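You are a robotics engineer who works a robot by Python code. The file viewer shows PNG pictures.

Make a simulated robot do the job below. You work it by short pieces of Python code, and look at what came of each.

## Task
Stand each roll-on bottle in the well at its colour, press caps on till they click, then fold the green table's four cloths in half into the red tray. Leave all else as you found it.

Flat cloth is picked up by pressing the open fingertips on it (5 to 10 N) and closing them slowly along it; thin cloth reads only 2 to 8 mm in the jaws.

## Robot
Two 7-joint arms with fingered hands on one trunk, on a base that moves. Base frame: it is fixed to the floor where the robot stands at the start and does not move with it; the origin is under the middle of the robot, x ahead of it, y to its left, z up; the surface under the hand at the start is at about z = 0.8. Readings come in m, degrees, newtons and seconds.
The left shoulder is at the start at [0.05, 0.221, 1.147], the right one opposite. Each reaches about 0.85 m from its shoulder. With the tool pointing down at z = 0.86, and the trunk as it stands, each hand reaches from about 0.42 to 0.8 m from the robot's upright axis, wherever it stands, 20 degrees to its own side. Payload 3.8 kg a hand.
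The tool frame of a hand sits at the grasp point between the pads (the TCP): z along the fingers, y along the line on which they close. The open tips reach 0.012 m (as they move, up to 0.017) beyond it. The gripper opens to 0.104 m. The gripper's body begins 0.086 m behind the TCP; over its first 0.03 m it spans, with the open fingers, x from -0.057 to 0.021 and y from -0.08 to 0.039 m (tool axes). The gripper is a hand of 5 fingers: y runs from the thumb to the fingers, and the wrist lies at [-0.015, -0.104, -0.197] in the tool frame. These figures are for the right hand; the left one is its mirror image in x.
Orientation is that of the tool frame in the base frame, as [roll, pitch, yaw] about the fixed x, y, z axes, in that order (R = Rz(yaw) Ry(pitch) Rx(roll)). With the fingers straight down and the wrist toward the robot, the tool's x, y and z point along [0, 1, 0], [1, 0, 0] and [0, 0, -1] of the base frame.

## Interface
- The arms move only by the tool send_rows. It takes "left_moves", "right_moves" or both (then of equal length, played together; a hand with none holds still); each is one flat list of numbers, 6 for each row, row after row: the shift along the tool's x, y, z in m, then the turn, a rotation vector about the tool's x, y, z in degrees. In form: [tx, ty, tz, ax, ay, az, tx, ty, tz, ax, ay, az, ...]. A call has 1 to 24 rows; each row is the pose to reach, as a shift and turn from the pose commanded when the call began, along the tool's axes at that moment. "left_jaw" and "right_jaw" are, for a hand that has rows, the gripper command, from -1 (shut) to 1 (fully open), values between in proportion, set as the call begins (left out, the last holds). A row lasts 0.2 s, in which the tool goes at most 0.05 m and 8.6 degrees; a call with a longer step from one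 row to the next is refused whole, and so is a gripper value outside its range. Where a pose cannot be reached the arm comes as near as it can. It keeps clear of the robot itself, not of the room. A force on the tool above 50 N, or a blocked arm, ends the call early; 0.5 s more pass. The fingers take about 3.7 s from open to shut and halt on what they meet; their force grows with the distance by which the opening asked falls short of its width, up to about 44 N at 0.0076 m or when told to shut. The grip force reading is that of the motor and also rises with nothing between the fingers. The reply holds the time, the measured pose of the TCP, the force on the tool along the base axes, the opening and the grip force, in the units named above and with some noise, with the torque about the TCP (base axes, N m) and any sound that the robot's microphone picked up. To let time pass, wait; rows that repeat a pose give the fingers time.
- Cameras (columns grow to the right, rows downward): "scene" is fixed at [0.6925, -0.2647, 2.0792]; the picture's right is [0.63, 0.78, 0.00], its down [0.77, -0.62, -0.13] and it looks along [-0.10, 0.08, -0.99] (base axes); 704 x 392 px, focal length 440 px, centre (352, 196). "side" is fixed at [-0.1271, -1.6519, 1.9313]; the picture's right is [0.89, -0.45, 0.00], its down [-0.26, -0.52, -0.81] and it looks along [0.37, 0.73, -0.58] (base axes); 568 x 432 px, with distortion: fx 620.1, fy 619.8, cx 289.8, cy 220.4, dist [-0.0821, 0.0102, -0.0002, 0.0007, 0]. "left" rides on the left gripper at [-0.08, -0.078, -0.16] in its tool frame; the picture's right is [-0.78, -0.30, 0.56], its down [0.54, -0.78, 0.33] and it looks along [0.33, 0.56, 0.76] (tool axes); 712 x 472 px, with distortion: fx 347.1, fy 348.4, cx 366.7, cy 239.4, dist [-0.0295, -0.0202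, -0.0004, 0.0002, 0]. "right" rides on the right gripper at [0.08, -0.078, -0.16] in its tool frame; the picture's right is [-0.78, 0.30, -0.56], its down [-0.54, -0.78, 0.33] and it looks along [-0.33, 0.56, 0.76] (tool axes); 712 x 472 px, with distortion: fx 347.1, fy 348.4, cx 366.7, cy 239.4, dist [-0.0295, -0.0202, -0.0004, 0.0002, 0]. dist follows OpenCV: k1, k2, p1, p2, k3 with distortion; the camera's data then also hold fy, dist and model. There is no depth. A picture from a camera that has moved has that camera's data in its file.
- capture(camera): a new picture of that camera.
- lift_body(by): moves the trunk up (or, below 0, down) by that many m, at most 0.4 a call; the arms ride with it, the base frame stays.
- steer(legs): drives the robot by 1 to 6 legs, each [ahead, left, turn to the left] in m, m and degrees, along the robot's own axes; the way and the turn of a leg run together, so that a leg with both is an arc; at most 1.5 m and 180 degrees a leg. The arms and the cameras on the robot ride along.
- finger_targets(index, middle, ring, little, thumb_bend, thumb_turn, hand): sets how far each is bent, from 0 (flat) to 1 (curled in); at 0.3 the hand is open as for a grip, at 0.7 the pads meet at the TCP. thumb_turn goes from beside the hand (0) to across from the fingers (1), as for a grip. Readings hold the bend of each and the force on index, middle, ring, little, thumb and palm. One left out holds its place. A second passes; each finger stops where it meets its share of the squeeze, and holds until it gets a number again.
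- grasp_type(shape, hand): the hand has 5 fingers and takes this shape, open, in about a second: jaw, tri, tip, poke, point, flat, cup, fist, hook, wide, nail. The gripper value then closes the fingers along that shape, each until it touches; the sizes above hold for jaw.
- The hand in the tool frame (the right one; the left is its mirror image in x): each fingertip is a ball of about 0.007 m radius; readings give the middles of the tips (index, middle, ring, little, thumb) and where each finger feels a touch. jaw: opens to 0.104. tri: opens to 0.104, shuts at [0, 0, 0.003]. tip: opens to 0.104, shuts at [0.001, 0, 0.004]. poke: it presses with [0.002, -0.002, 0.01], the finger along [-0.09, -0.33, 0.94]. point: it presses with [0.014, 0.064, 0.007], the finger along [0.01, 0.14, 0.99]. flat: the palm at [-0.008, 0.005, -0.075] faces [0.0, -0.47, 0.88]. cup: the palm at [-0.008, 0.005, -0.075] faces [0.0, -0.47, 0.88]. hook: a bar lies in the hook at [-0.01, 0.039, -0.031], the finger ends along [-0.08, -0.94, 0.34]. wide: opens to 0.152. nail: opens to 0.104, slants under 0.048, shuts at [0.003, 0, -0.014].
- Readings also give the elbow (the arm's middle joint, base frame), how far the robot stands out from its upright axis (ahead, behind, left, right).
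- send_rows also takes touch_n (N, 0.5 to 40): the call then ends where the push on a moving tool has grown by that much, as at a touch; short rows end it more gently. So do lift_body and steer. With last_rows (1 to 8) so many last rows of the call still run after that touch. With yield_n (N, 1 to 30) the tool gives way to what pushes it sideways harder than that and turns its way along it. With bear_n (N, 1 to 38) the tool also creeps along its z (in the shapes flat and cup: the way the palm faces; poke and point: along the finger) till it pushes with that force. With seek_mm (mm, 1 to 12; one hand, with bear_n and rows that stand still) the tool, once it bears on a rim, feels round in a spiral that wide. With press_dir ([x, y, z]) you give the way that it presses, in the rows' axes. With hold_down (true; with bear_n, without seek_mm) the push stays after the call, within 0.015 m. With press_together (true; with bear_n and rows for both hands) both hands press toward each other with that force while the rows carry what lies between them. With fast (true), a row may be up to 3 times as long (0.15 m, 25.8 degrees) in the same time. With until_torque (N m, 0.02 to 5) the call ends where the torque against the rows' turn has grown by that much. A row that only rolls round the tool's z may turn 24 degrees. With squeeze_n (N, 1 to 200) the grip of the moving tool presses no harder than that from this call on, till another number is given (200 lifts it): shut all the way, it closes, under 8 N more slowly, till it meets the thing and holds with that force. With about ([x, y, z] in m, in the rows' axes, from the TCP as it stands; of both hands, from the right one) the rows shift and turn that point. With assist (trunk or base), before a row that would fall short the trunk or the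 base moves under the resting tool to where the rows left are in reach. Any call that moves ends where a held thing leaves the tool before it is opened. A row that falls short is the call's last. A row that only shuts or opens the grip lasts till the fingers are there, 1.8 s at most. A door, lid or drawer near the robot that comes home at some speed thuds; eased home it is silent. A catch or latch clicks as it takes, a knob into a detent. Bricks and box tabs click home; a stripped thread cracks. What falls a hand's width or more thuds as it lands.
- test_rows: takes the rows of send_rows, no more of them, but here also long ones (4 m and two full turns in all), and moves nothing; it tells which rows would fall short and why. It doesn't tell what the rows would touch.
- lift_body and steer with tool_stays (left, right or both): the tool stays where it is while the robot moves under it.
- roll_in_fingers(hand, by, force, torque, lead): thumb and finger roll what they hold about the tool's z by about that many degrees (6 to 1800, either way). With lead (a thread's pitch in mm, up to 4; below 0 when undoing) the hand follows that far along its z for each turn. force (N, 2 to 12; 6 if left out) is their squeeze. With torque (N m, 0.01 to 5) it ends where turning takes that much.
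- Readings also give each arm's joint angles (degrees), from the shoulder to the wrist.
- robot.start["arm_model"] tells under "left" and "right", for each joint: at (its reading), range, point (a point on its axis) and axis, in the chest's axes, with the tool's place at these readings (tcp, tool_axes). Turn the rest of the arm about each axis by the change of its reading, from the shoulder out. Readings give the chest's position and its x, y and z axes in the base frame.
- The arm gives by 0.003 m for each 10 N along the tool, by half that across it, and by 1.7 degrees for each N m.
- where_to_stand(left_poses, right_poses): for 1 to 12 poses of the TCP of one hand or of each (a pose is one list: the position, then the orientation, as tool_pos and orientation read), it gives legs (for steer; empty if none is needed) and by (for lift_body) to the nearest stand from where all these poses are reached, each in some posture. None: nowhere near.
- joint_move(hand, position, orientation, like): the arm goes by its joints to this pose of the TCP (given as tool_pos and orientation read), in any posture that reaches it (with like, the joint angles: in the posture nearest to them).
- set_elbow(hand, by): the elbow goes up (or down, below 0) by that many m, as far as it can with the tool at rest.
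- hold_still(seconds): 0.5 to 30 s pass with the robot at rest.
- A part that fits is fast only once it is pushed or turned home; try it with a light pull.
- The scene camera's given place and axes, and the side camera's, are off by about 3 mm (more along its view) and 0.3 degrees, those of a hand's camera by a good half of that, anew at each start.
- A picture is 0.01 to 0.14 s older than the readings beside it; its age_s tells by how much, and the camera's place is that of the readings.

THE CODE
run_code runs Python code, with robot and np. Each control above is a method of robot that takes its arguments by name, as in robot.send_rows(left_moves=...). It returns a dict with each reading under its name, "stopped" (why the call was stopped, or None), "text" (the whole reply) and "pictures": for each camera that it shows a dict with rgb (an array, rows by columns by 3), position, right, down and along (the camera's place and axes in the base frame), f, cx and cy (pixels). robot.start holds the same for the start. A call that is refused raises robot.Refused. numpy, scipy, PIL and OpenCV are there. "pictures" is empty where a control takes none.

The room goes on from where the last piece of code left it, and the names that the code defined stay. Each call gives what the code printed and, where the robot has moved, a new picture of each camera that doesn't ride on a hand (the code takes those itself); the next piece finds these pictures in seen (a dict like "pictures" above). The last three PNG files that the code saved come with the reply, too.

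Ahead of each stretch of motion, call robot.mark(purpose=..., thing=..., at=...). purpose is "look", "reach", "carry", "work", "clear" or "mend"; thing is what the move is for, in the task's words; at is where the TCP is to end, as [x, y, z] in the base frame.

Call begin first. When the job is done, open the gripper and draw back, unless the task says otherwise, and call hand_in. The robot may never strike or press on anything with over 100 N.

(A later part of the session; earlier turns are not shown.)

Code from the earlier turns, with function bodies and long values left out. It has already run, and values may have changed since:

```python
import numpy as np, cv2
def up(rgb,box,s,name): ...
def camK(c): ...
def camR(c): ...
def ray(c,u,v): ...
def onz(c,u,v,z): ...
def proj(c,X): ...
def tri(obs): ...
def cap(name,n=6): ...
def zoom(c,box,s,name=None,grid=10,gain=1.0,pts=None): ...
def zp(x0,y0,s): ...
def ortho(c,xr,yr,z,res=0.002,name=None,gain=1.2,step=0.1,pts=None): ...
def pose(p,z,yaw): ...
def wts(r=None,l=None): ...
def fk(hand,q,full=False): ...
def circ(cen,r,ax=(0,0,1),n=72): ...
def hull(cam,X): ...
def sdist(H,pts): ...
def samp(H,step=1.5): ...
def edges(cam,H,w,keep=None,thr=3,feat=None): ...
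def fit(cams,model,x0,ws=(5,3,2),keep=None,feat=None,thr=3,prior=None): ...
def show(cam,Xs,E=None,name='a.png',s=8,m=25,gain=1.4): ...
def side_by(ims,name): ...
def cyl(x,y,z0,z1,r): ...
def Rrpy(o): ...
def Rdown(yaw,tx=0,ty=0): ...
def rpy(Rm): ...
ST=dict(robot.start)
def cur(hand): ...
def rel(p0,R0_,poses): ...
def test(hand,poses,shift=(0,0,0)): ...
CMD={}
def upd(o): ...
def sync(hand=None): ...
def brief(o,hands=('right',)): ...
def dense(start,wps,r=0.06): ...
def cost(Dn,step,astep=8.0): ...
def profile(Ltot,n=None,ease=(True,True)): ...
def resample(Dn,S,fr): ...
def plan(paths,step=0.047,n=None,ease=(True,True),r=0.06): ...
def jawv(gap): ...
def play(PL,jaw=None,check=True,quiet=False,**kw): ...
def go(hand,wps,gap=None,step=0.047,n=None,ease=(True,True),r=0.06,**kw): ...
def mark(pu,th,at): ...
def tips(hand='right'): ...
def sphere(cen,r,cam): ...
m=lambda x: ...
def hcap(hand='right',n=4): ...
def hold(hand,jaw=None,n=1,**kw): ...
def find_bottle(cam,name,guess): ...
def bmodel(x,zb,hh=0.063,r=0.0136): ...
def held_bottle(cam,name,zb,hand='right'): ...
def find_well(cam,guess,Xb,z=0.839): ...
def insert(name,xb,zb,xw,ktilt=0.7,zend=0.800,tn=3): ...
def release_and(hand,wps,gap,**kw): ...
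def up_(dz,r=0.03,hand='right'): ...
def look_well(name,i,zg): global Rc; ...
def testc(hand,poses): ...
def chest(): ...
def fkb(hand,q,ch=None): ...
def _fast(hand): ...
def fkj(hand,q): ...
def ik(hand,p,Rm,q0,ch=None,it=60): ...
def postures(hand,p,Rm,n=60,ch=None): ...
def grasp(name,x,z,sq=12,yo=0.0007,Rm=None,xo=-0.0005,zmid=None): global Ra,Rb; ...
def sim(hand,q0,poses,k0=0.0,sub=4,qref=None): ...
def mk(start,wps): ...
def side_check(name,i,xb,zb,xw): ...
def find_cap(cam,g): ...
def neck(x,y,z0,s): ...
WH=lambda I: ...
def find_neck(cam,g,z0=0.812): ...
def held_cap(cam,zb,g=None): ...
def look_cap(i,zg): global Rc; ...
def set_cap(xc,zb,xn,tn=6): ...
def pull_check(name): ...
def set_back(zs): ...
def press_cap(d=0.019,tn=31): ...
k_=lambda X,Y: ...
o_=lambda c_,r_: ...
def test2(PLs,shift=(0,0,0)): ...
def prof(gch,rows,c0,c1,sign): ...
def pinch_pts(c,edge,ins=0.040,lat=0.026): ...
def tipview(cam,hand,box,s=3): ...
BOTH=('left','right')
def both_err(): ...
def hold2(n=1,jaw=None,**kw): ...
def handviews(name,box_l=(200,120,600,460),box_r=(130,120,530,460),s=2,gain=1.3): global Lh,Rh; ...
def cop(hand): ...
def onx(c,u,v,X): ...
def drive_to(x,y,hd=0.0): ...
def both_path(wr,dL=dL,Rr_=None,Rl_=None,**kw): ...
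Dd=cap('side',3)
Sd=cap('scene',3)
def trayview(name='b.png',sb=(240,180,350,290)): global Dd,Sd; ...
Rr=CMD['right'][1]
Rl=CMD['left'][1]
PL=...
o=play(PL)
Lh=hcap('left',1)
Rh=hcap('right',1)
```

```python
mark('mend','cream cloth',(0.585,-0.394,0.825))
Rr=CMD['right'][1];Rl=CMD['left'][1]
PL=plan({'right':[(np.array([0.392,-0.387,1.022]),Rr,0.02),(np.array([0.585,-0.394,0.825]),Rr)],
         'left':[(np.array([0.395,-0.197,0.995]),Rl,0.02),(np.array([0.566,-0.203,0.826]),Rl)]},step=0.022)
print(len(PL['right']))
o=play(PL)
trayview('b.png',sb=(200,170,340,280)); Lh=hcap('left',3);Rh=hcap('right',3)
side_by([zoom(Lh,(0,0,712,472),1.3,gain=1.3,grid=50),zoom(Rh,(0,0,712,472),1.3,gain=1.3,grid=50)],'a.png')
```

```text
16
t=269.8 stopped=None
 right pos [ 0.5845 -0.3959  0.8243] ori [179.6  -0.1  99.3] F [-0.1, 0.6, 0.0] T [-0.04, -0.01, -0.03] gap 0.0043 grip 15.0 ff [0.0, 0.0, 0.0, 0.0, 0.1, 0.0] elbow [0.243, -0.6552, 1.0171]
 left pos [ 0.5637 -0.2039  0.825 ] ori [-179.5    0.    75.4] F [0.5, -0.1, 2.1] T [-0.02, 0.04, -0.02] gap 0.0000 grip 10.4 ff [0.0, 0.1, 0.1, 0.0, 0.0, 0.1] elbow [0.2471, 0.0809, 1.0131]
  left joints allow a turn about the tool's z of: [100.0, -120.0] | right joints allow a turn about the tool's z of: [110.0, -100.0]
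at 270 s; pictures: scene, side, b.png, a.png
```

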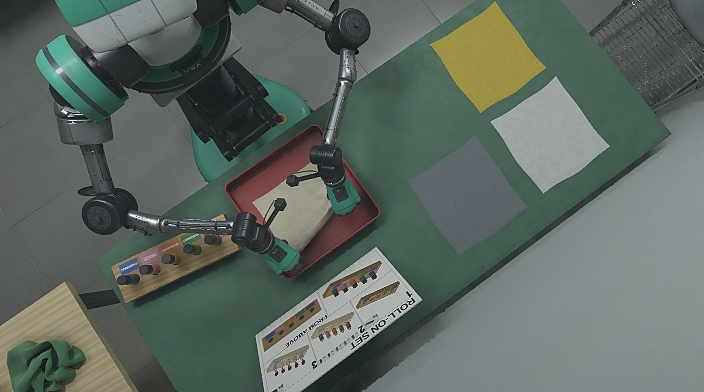

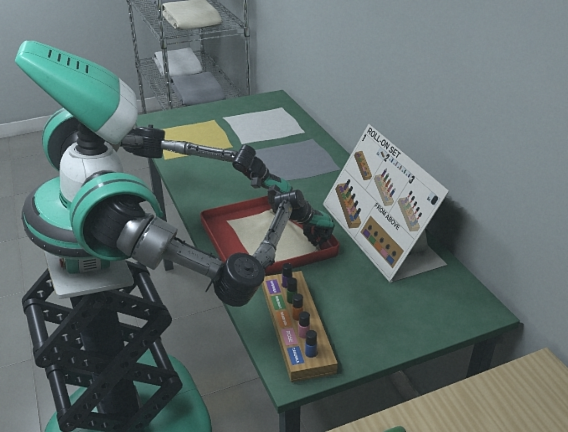

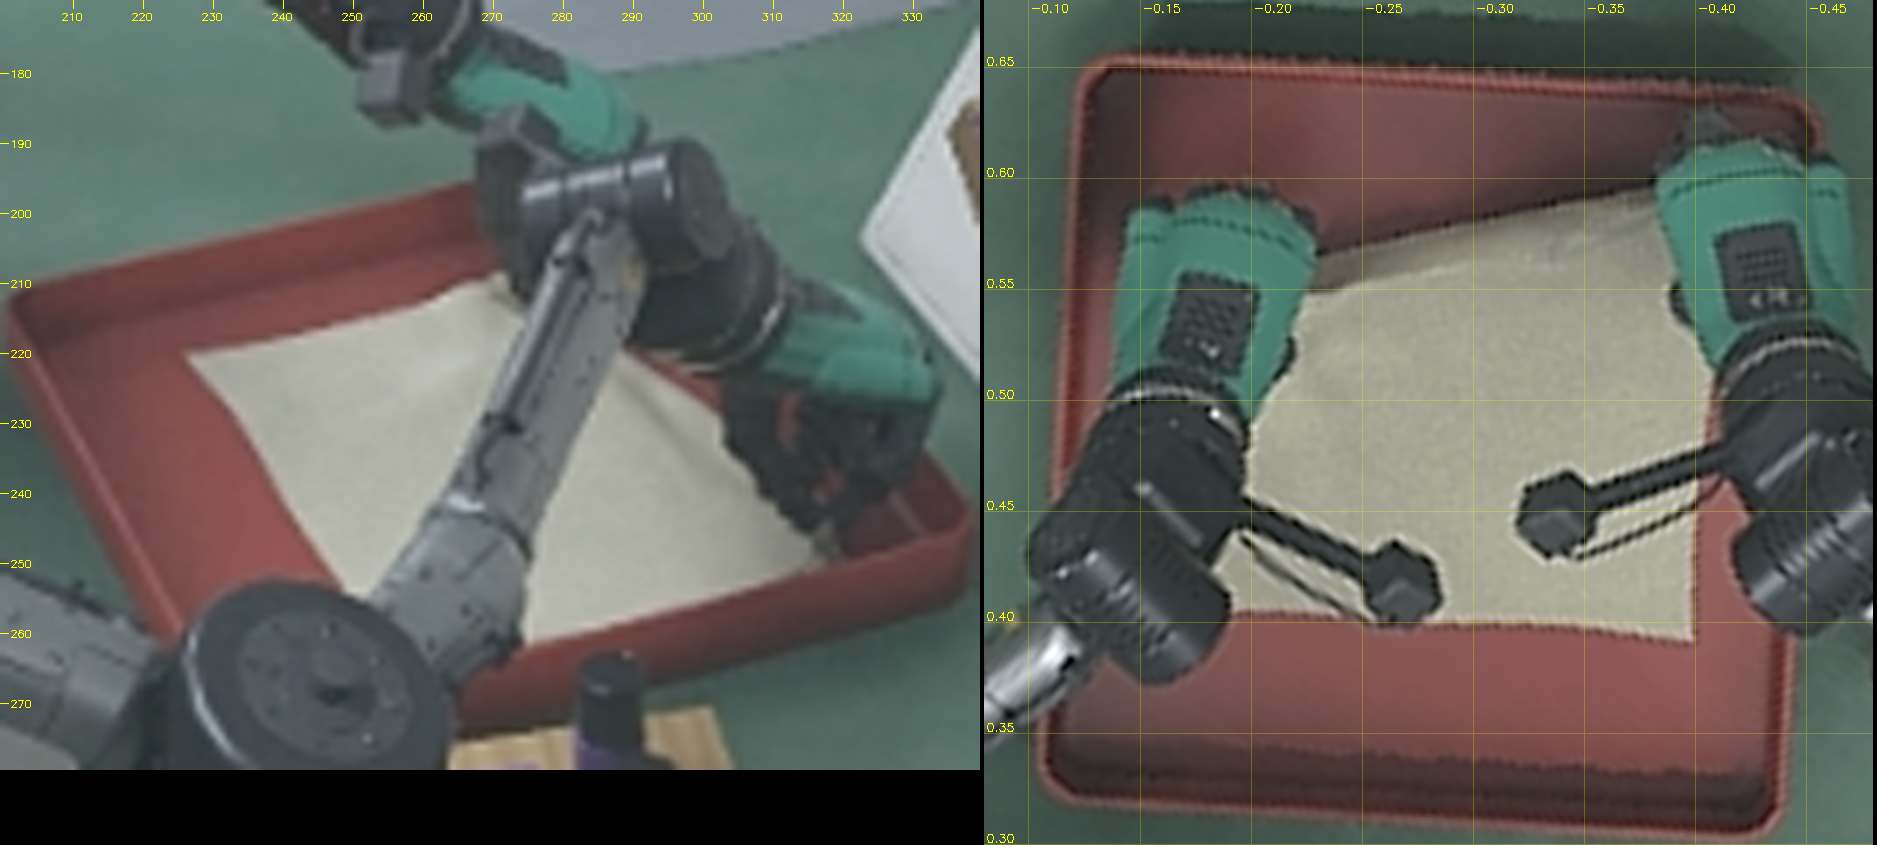

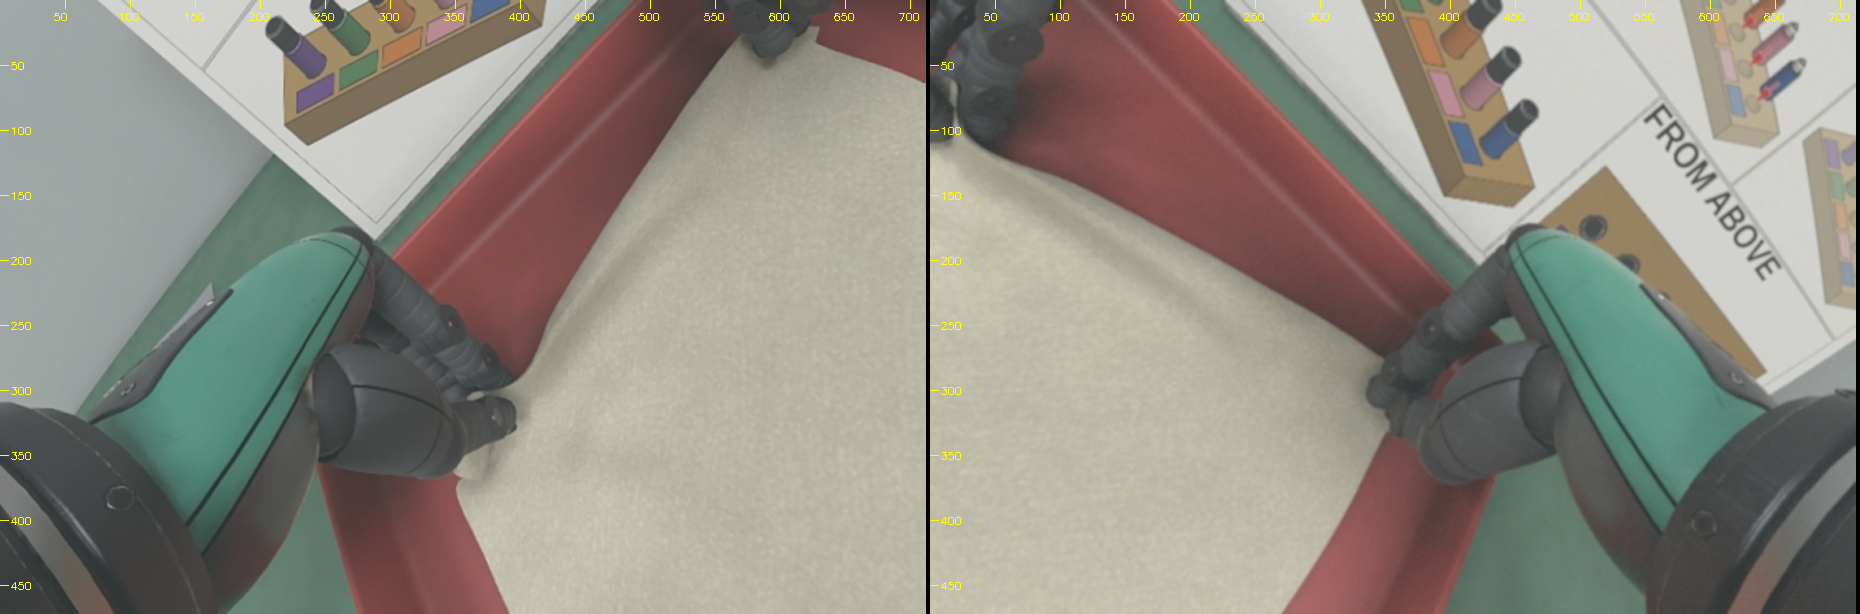

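```python
print(onz(Dd,226.2,220.0,0.806), onz(Dd,233.5,229,0.806), onz(Dd,248,252.5,0.806), onz(Dd,257,214,0.806))
print(np.round(ST['left_fingertips'],4)); print(np.round(ST['right_fingertips'],4))
side_by([ortho(Dd,(0.33,0.66),(-0.45,-0.10),0.806,0.0004,None,step=0.05),ortho(Sd,(0.33,0.66),(-0.45,-0.10),0.806,0.0004,None,step=0.05)],'a.png')
```

```text
[ 0.4051 -0.1476  0.806 ] [ 0.4074 -0.2021  0.806 ] [ 0.4008 -0.3287  0.806 ] [ 0.505  -0.1609  0.806 ]
[[-0.0071  0.0027  0.0038]
 [ 0.0101  0.0019  0.0055]
 [ 0.0286 -0.0001  0.0004]
 [ 0.0423  0.0021 -0.0112]
 [-0.0018 -0.009   0.0042]]
[[ 0.0061 -0.0055  0.0011]
 [-0.0086  0.009   0.0013]
 [-0.0249 -0.0044 -0.0659]
 [-0.0377 -0.0057 -0.0703]
 [-0.0037 -0.0054  0.0001]]
at 270 s; pictures: a.png
```

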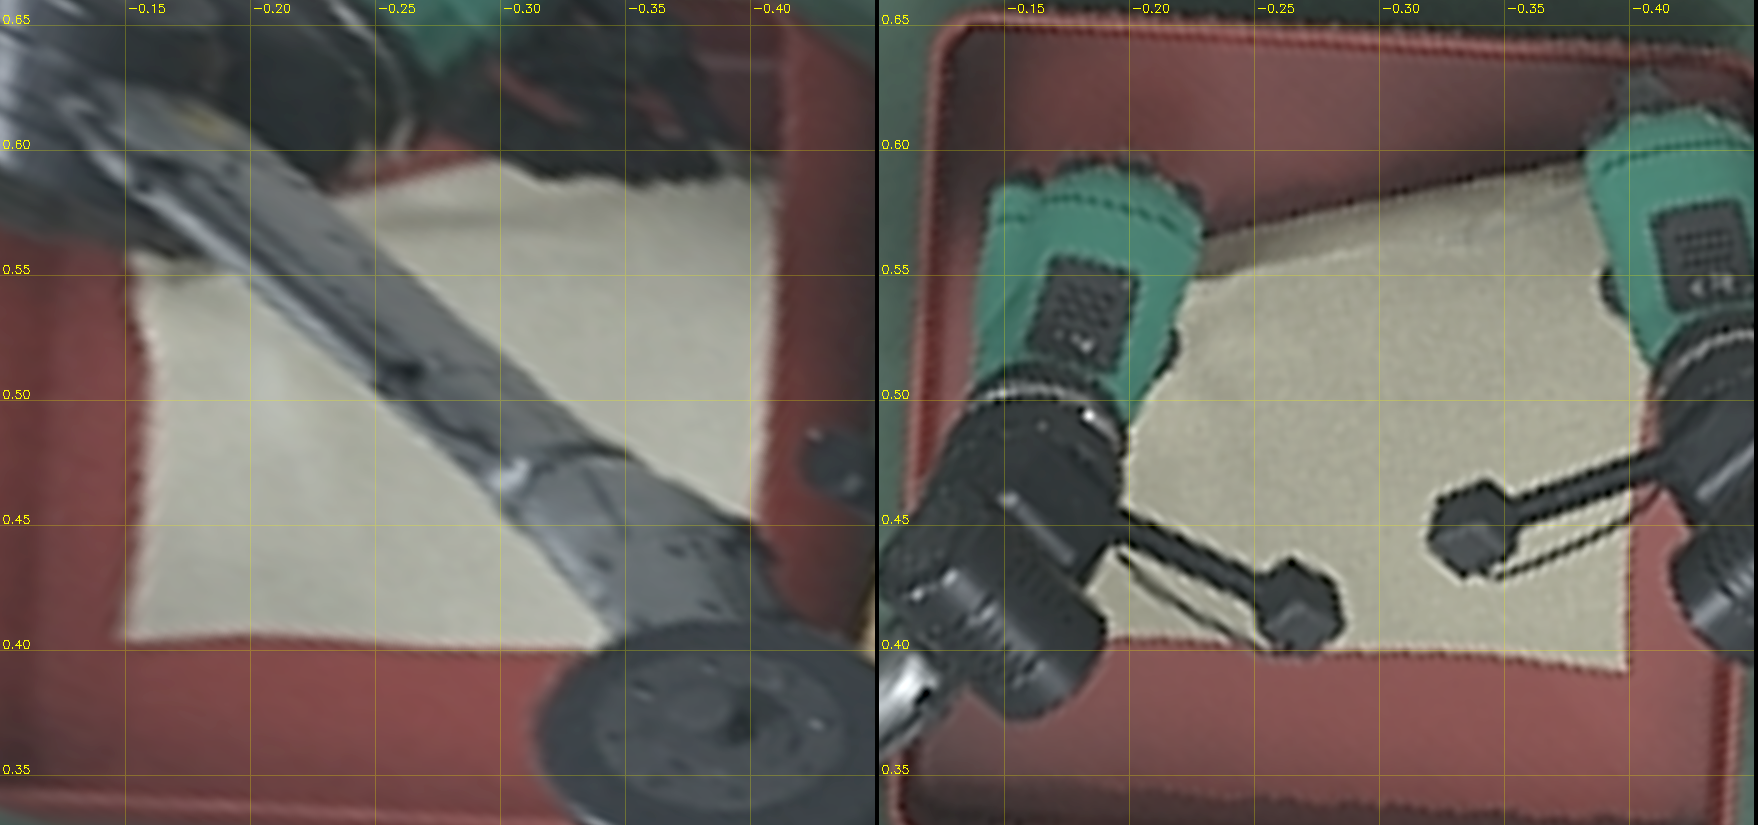

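```python
mark('mend','cream cloth',(0.427,-0.375,0.845))
Rr=Rdown(98,0,0);Rl=Rdown(77,0.3,0)
o=hold2(1,jaw=jawv(0.02))
PL=plan({'right':[(np.array([0.583,-0.394,0.872]),CMD['right'][1],0.03),(np.array([0.47,-0.378,0.875]),Rr,0.03),(np.array([0.428,-0.375,0.845]),Rr)],
         'left':[(np.array([0.563,-0.203,0.872]),CMD['left'][1],0.03),(np.array([0.48,-0.18,0.875]),Rl,0.03),(np.array([0.439,-0.176,0.845]),Rl)]},step=0.03)
print(len(PL['right']))
o=play(PL,jaw={h_:jawv(0.046) for h_ in BOTH})
print(np.round(ST['left_fingertips'],4)); print(np.round(ST['right_fingertips'],4))
trayview('b.png',sb=(200,170,340,280)); Lh=hcap('left',3);Rh=hcap('right',3)
side_by([zoom(Lh,(0,0,712,472),1.3,gain=1.3,grid=50),zoom(Rh,(0,0,712,472),1.3,gain=1.3,grid=50)],'a.png')
```

```text
t=270.9 stopped=None
 left pos [ 0.5639 -0.2036  0.8234] ori [-179.5    0.    75.4] F [0.2, 0.4, 0.0] T [-0.06, 0.02, -0.04] gap 0.0195 grip 0.1 ff [0.1, 0.0, 0.1, 0.0, 0.1, 0.0] elbow [0.2471, 0.0809, 1.0131]
 right pos [ 0.584  -0.3968  0.8244] ori [179.6  -0.1  99.2] F [-0.1, 0.3, -0.2] T [-0.04, -0.03, -0.03] gap 0.0208 grip 0.0 ff [0.0, 0.0, 0.0, 0.0, 0.0, 0.1] elbow [0.243, -0.6552, 1.0171]
  left joints allow a turn about the tool's z of: [100.0, -120.0] | right joints allow a turn about the tool's z of: [110.0, -100.0]
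9
t=273.2 stopped=None
 right pos [ 0.4271 -0.3759  0.8439] ori [-179.9   -0.3   97.5] F [0.0, 0.5, -0.2] T [-0.06, -0.03, -0.05] gap 0.0447 grip 0.1 ff [0.0, 0.0, 0.1, 0.1, 0.0, 0.1] elbow [0.195, -0.7061, 1.0181]
 left pos [ 0.4364 -0.1767  0.8434] ori [-179.4    0.1   77.1] F [0.3, 0.0, -0.2] T [0.0, 0.01, -0.03] gap 0.0445 grip 0.1 ff [0.0, 0.0, 0.1, 0.1, 0.1, 0.0] elbow [0.186, 0.1521, 1.021]
  left joints allow a turn about the tool's z of: [220.0, -110.0] | right joints allow a turn about the tool's z of: [100.0, -230.0]
[[-0.0072  0.0299  0.0039]
 [ 0.0108  0.0297  0.0036]
 [ 0.0278  0.0307 -0.0007]
 [ 0.043   0.0316 -0.0125]
 [ 0.     -0.0318  0.0033]]
[[ 0.0083  0.0299  0.0045]
 [-0.0087  0.0303  0.0042]
 [-0.0254 -0.0076 -0.0557]
 [-0.0357 -0.0079 -0.0626]
 [-0.0004 -0.0304  0.0034]]
at 273 s; pictures: scene, side, b.png, a.png
```

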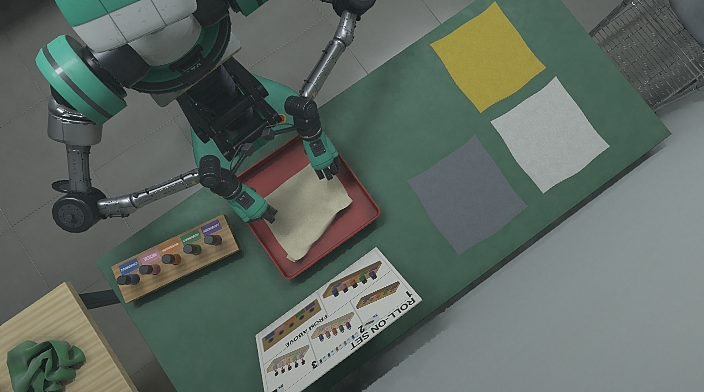

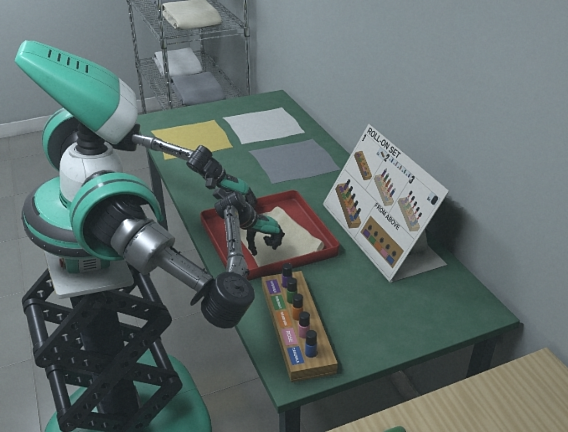

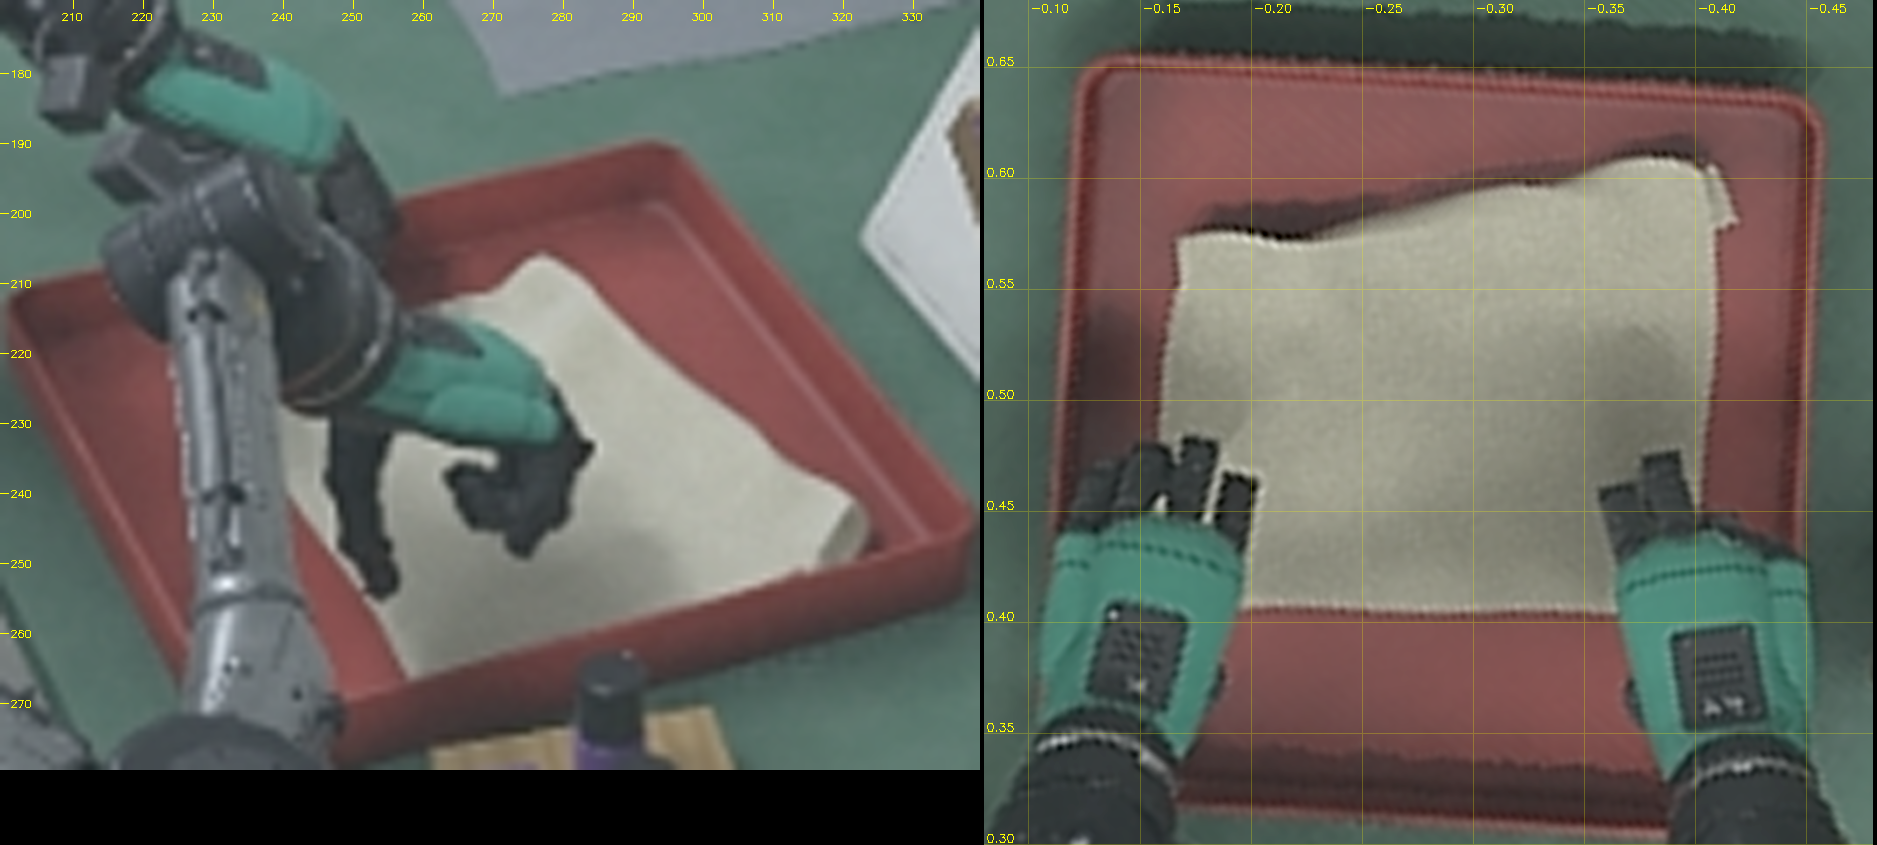

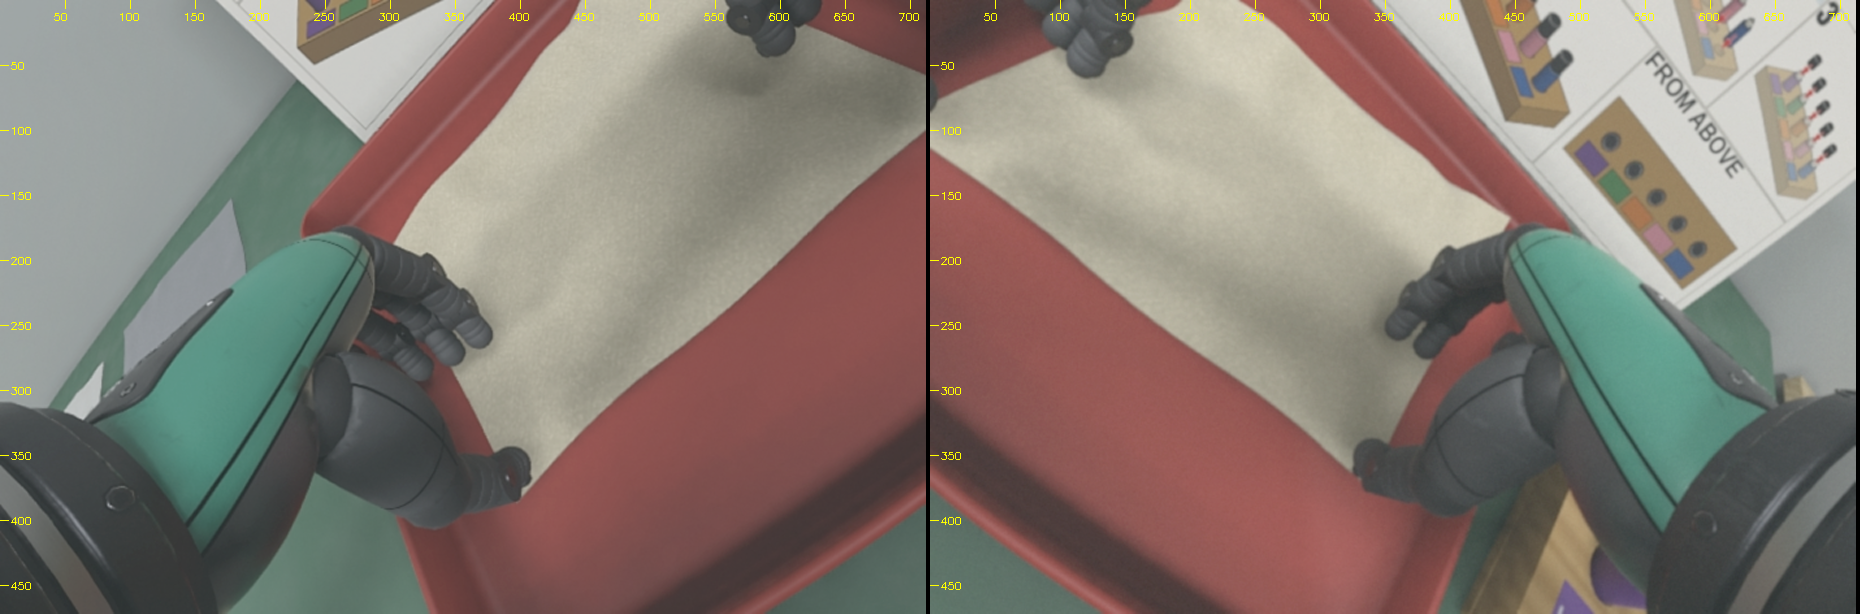

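```python
ptsT=np.vstack([tips('left')[[0,1,2,3,4]],tips('right')[[0,1,4]]])
side_by([ortho(Lh,(0.36,0.52),(-0.43,-0.11),0.806,0.00036,None,step=0.02,pts=ptsT),ortho(Rh,(0.36,0.52),(-0.43,-0.11),0.806,0.00036,None,step=0.02,pts=ptsT)],'a.png')
print(np.round(ptsT,4))
```

```text
[[ 0.4639 -0.1904  0.8392]
 [ 0.4677 -0.1728  0.8395]
 [ 0.4725 -0.1565  0.8437]
 [ 0.4769 -0.1418  0.8555]
 [ 0.4054 -0.1696  0.8404]
 [ 0.4556 -0.3637  0.8394]
 [ 0.4583 -0.3805  0.8396]
 [ 0.397  -0.3802  0.8406]]
at 273 s; pictures: a.png
```

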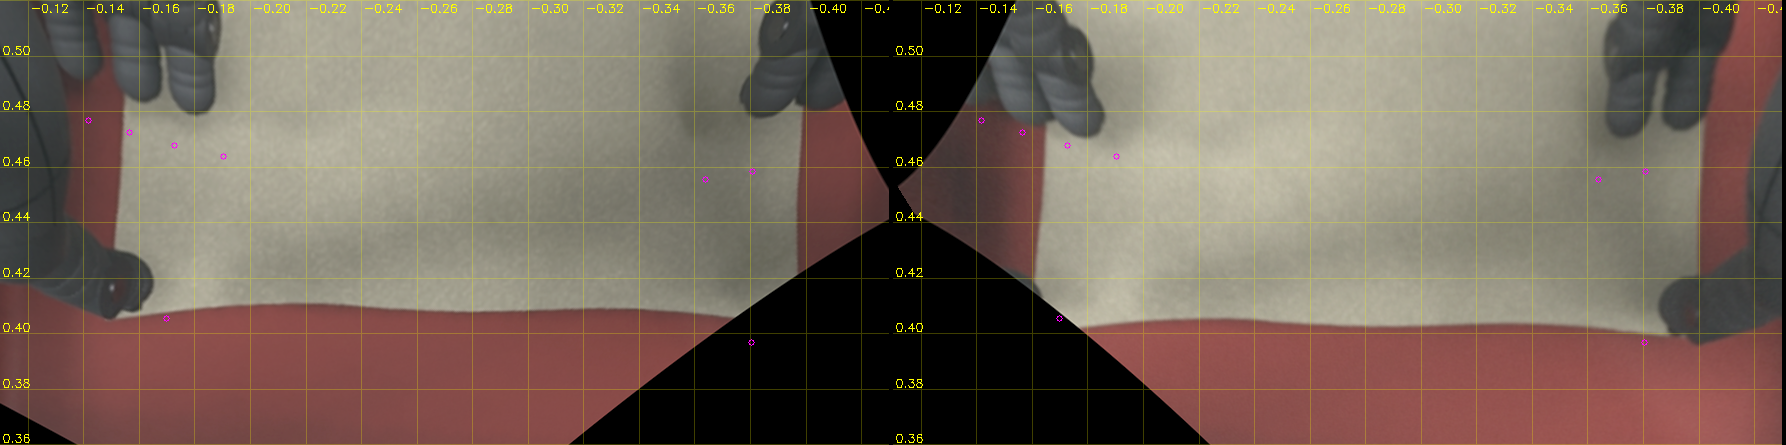

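```python
BIAS={}
def setbias():
    for h_ in BOTH: BIAS[h_]=(np.array(ST[h_+'_force']),np.array(ST[h_+'_torque']))
def cop2(hand):
    F=np.array(ST[hand+'_force'])-BIAS[hand][0];T=np.array(ST[hand+'_torque'])-BIAS[hand][1];Rm=cur(hand)[1]
    r=np.array([-(T[1]+0.01*F[0])/F[2],(T[0]-0.01*F[1])/F[2],0]); return np.round((Rm.T@r)[:2],4),np.round(F,1)
mark('mend','cream cloth',(0.437,-0.375,0.813))
PL=plan({'right':[(CMD['right'][0]+[0.009,0,-0.024],CMD['right'][1])],'left':[(CMD['left'][0]+[0.009,0,-0.020],CMD['left'][1])]},step=0.015)
o=play(PL); setbias()
o=hold2(4,bear_n=7)
for h_ in BOTH: print(h_,cop2(h_),np.round(tips(h_)[[0,1,4]],4))
handviews('a.png')
```

```text
t=274.0 stopped=None
 right pos [ 0.4362 -0.3766  0.82  ] ori [-179.9   -0.2   97.6] F [0.1, 0.5, -0.1] T [-0.07, 0.01, -0.02] gap 0.0447 grip 0.0 ff [0.0, 0.1, 0.0, 0.1, 0.0, 0.0] elbow [0.1931, -0.7032, 1.0099]
 left pos [ 0.4456 -0.177   0.8235] ori [-179.3    0.1   77. ] F [0.3, 0.1, 0.2] T [-0.01, 0.06, -0.01] gap 0.0445 grip 0.1 ff [0.1, 0.1, 0.0, 0.0, 0.1, 0.0] elbow [0.1871, 0.1469, 1.0142]
  left joints allow a turn about the tool's z of: [210.0, -120.0] | right joints allow a turn about the tool's z of: [50.0, -220.0]
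t=275.2 stopped=None
 left pos [ 0.4463 -0.1769  0.8173] ori [-179.7    0.    77. ] F [0.5, 0.5, 7.7] T [0.0, 0.03, -0.03] gap 0.0452 grip 0.0 ff [0.0, 0.0, 0.1, 0.0, 0.0, 0.0] elbow [0.185, 0.1458, 1.011]
 right pos [ 0.4365 -0.3762  0.8136] ori [180.   -0.3  97.5] F [-0.2, -0.1, 8.2] T [-0.12, 0.11, -0.03] gap 0.0457 grip 0.0 ff [0.0, 0.0, 0.1, 0.0, 0.1, 0.1] elbow [0.192, -0.7019, 1.007]
  left joints allow a turn about the tool's z of: [210.0, -60.0] | right joints allow a turn about the tool's z of: [110.0, -220.0]
left (array([0.0016, 0.0035]), array([0.2, 0.4, 7.5])) [[ 0.4738 -0.1906  0.8132]
 [ 0.4776 -0.1731  0.8135]
 [ 0.4153 -0.1697  0.8142]]
right (array([-0.0037, -0.0123]), array([-0.3, -0.6,  8.3])) [[ 0.4651 -0.364   0.8091]
 [ 0.4677 -0.3808  0.8094]
 [ 0.4061 -0.3812  0.8102]]
at 275 s; pictures: scene, side, a.png
```

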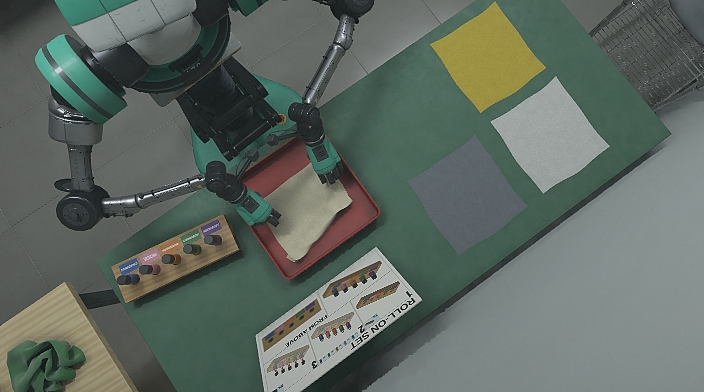

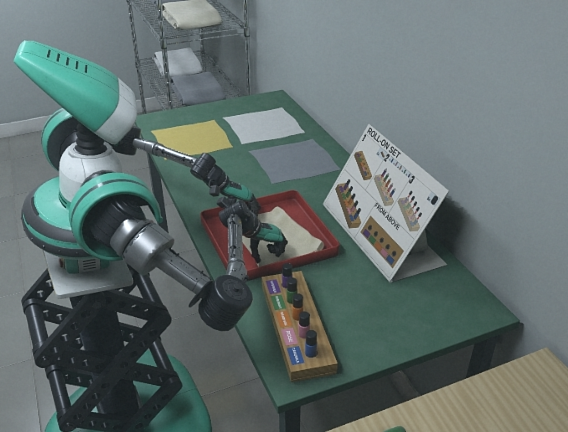

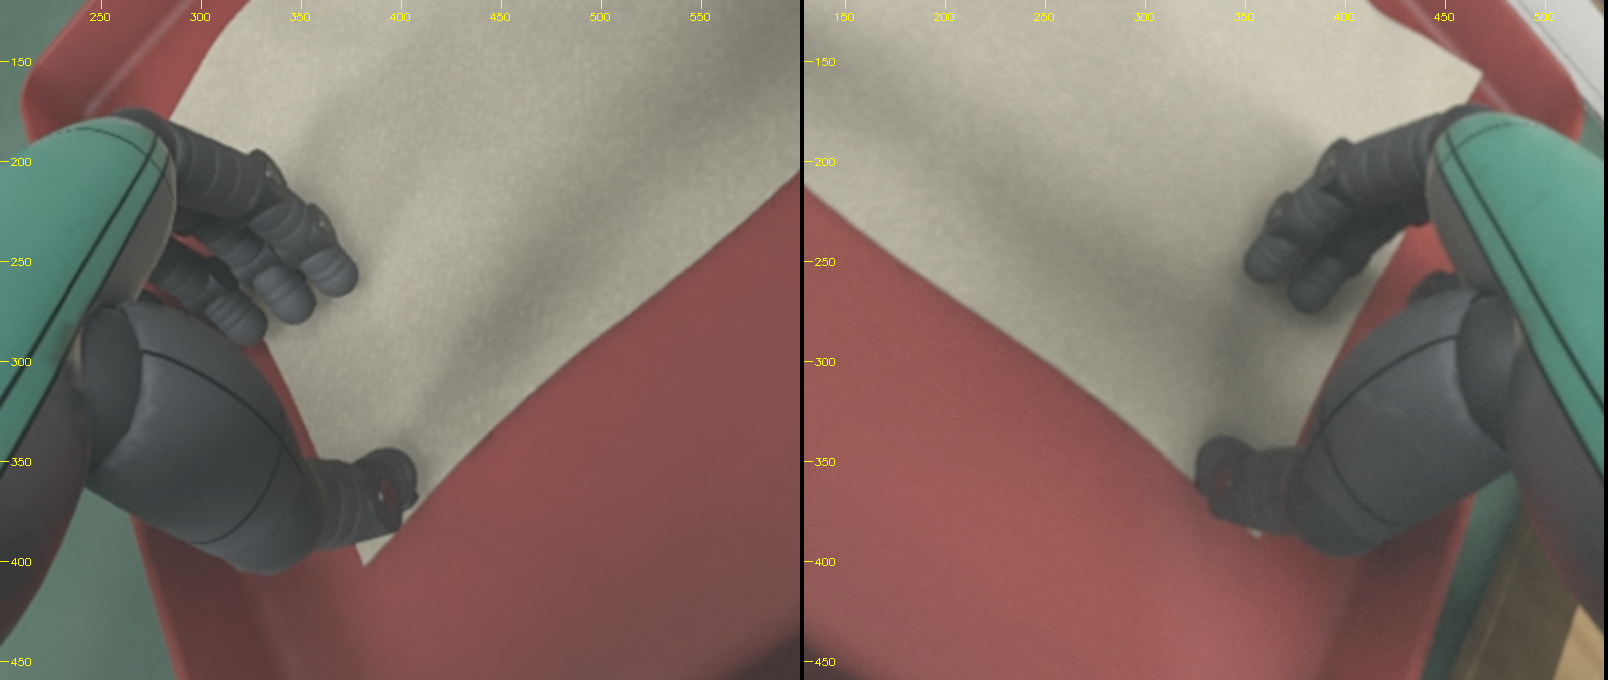

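```python
o=hold2(4,jaw=-1,bear_n=7,squeeze_n=12)
for h_ in BOTH: print(h_,cop2(h_),np.round(ST[h_+'_fingertips'],4)[[0,1,4]])
handviews('a.png')
```

```text
t=278.9 stopped=None
 left pos [ 0.4452 -0.1778  0.818 ] ori [-179.6    0.2   77. ] F [-0.8, -1.9, 7.6] T [0.0, 0.08, -0.03] gap 0.0000 grip 12.5 ff [0.0, 0.0, 0.0, 0.0, 0.0, 0.1] elbow [0.1862, 0.1461, 1.011]
 right pos [ 0.4363 -0.375   0.8143] ori [179.8  -0.5  97.6] F [-0.1, 2.7, 6.6] T [-0.03, 0.0, -0.03] gap 0.0000 grip 11.4 ff [0.0, 0.1, 0.0, 0.0, 0.0, 0.0] elbow [0.192, -0.7019, 1.007]
  left joints allow a turn about the tool's z of: [210.0, -60.0] | right joints allow a turn about the tool's z of: [110.0, -220.0]
left (array([ 0.0037, -0.0021]), array([-1.1, -2. ,  7.4])) [[-0.0059 -0.0027  0.0019]
 [ 0.0109  0.0035  0.0035]
 [ 0.001  -0.008   0.0042]]
right (array([0.0024, 0.0021]), array([-0.2,  2.2,  6.7])) [[ 0.009   0.0021  0.0044]
 [-0.0086  0.0033  0.0041]
 [-0.0005 -0.0129  0.0033]]
at 279 s; pictures: scene, side, a.png
```

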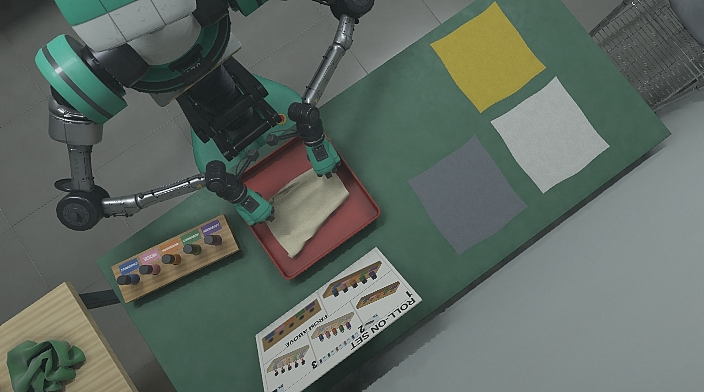

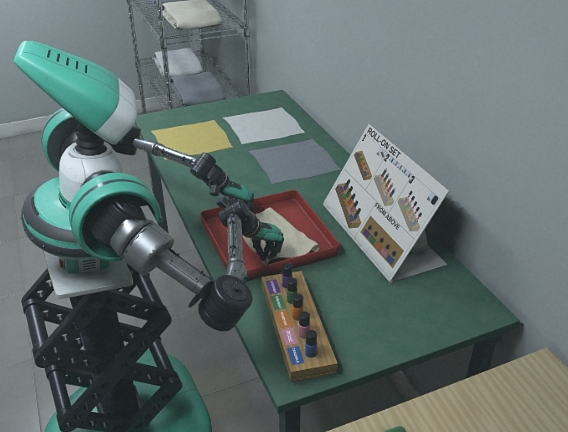

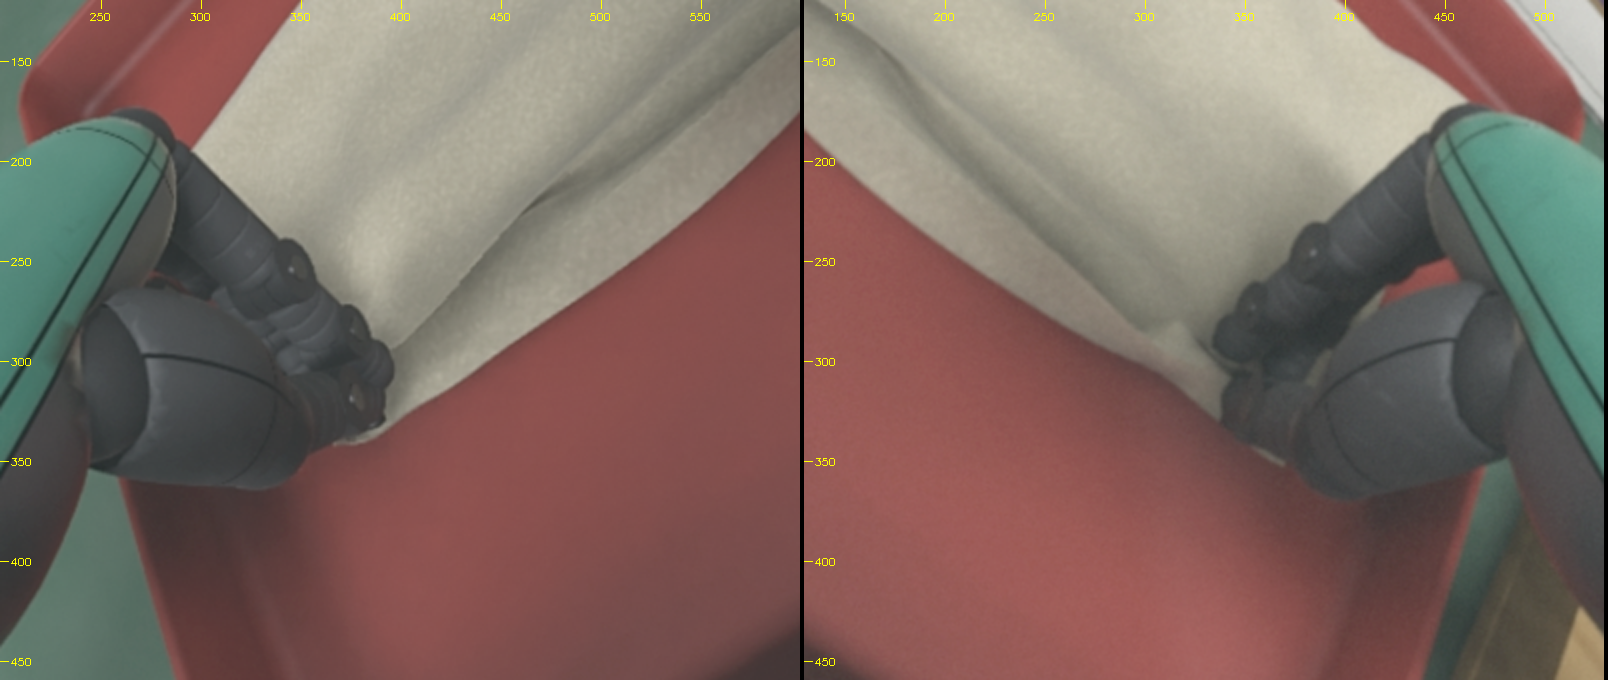

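```python
Rr=CMD['right'][1];Rl=CMD['left'][1]
mark('mend','cream cloth',(0.44,-0.374,0.865))
PL=plan({'right':[(np.array([0.440,-0.374,0.865]),Rr)],'left':[(np.array([0.449,-0.179,0.869]),Rl)]},step=0.016,ease=(True,False))
o=play(PL)
trayview('b.png',sb=(200,170,340,280)); Lh=hcap('left',3);Rh=hcap('right',3)
side_by([zoom(Lh,(0,0,712,472),1.3,gain=1.3,grid=50),zoom(Rh,(0,0,712,472),1.3,gain=1.3,grid=50)],'a.png')
```

```text
t=280.2 stopped=None
 right pos [ 0.4396 -0.3749  0.8605] ori [-179.9   -0.2   97.5] F [0.1, 1.3, -0.3] T [-0.03, -0.02, -0.03] gap 0.0000 grip 11.6 ff [0.1, 0.0, 0.0, 0.0, 0.0, 0.1] elbow [0.202, -0.7012, 1.0191]
 left pos [ 0.4495 -0.1778  0.8654] ori [-179.4    0.1   77. ] F [0.2, -1.0, -0.4] T [-0.03, 0.01, -0.03] gap 0.0000 grip 12.1 ff [0.1, 0.0, 0.0, 0.0, 0.1, 0.1] elbow [0.1963, 0.147, 1.024]
  left joints allow a turn about the tool's z of: [220.0, -110.0] | right joints allow a turn about the tool's z of: [110.0, -230.0]
at 280 s; pictures: scene, side, b.png, a.png
```

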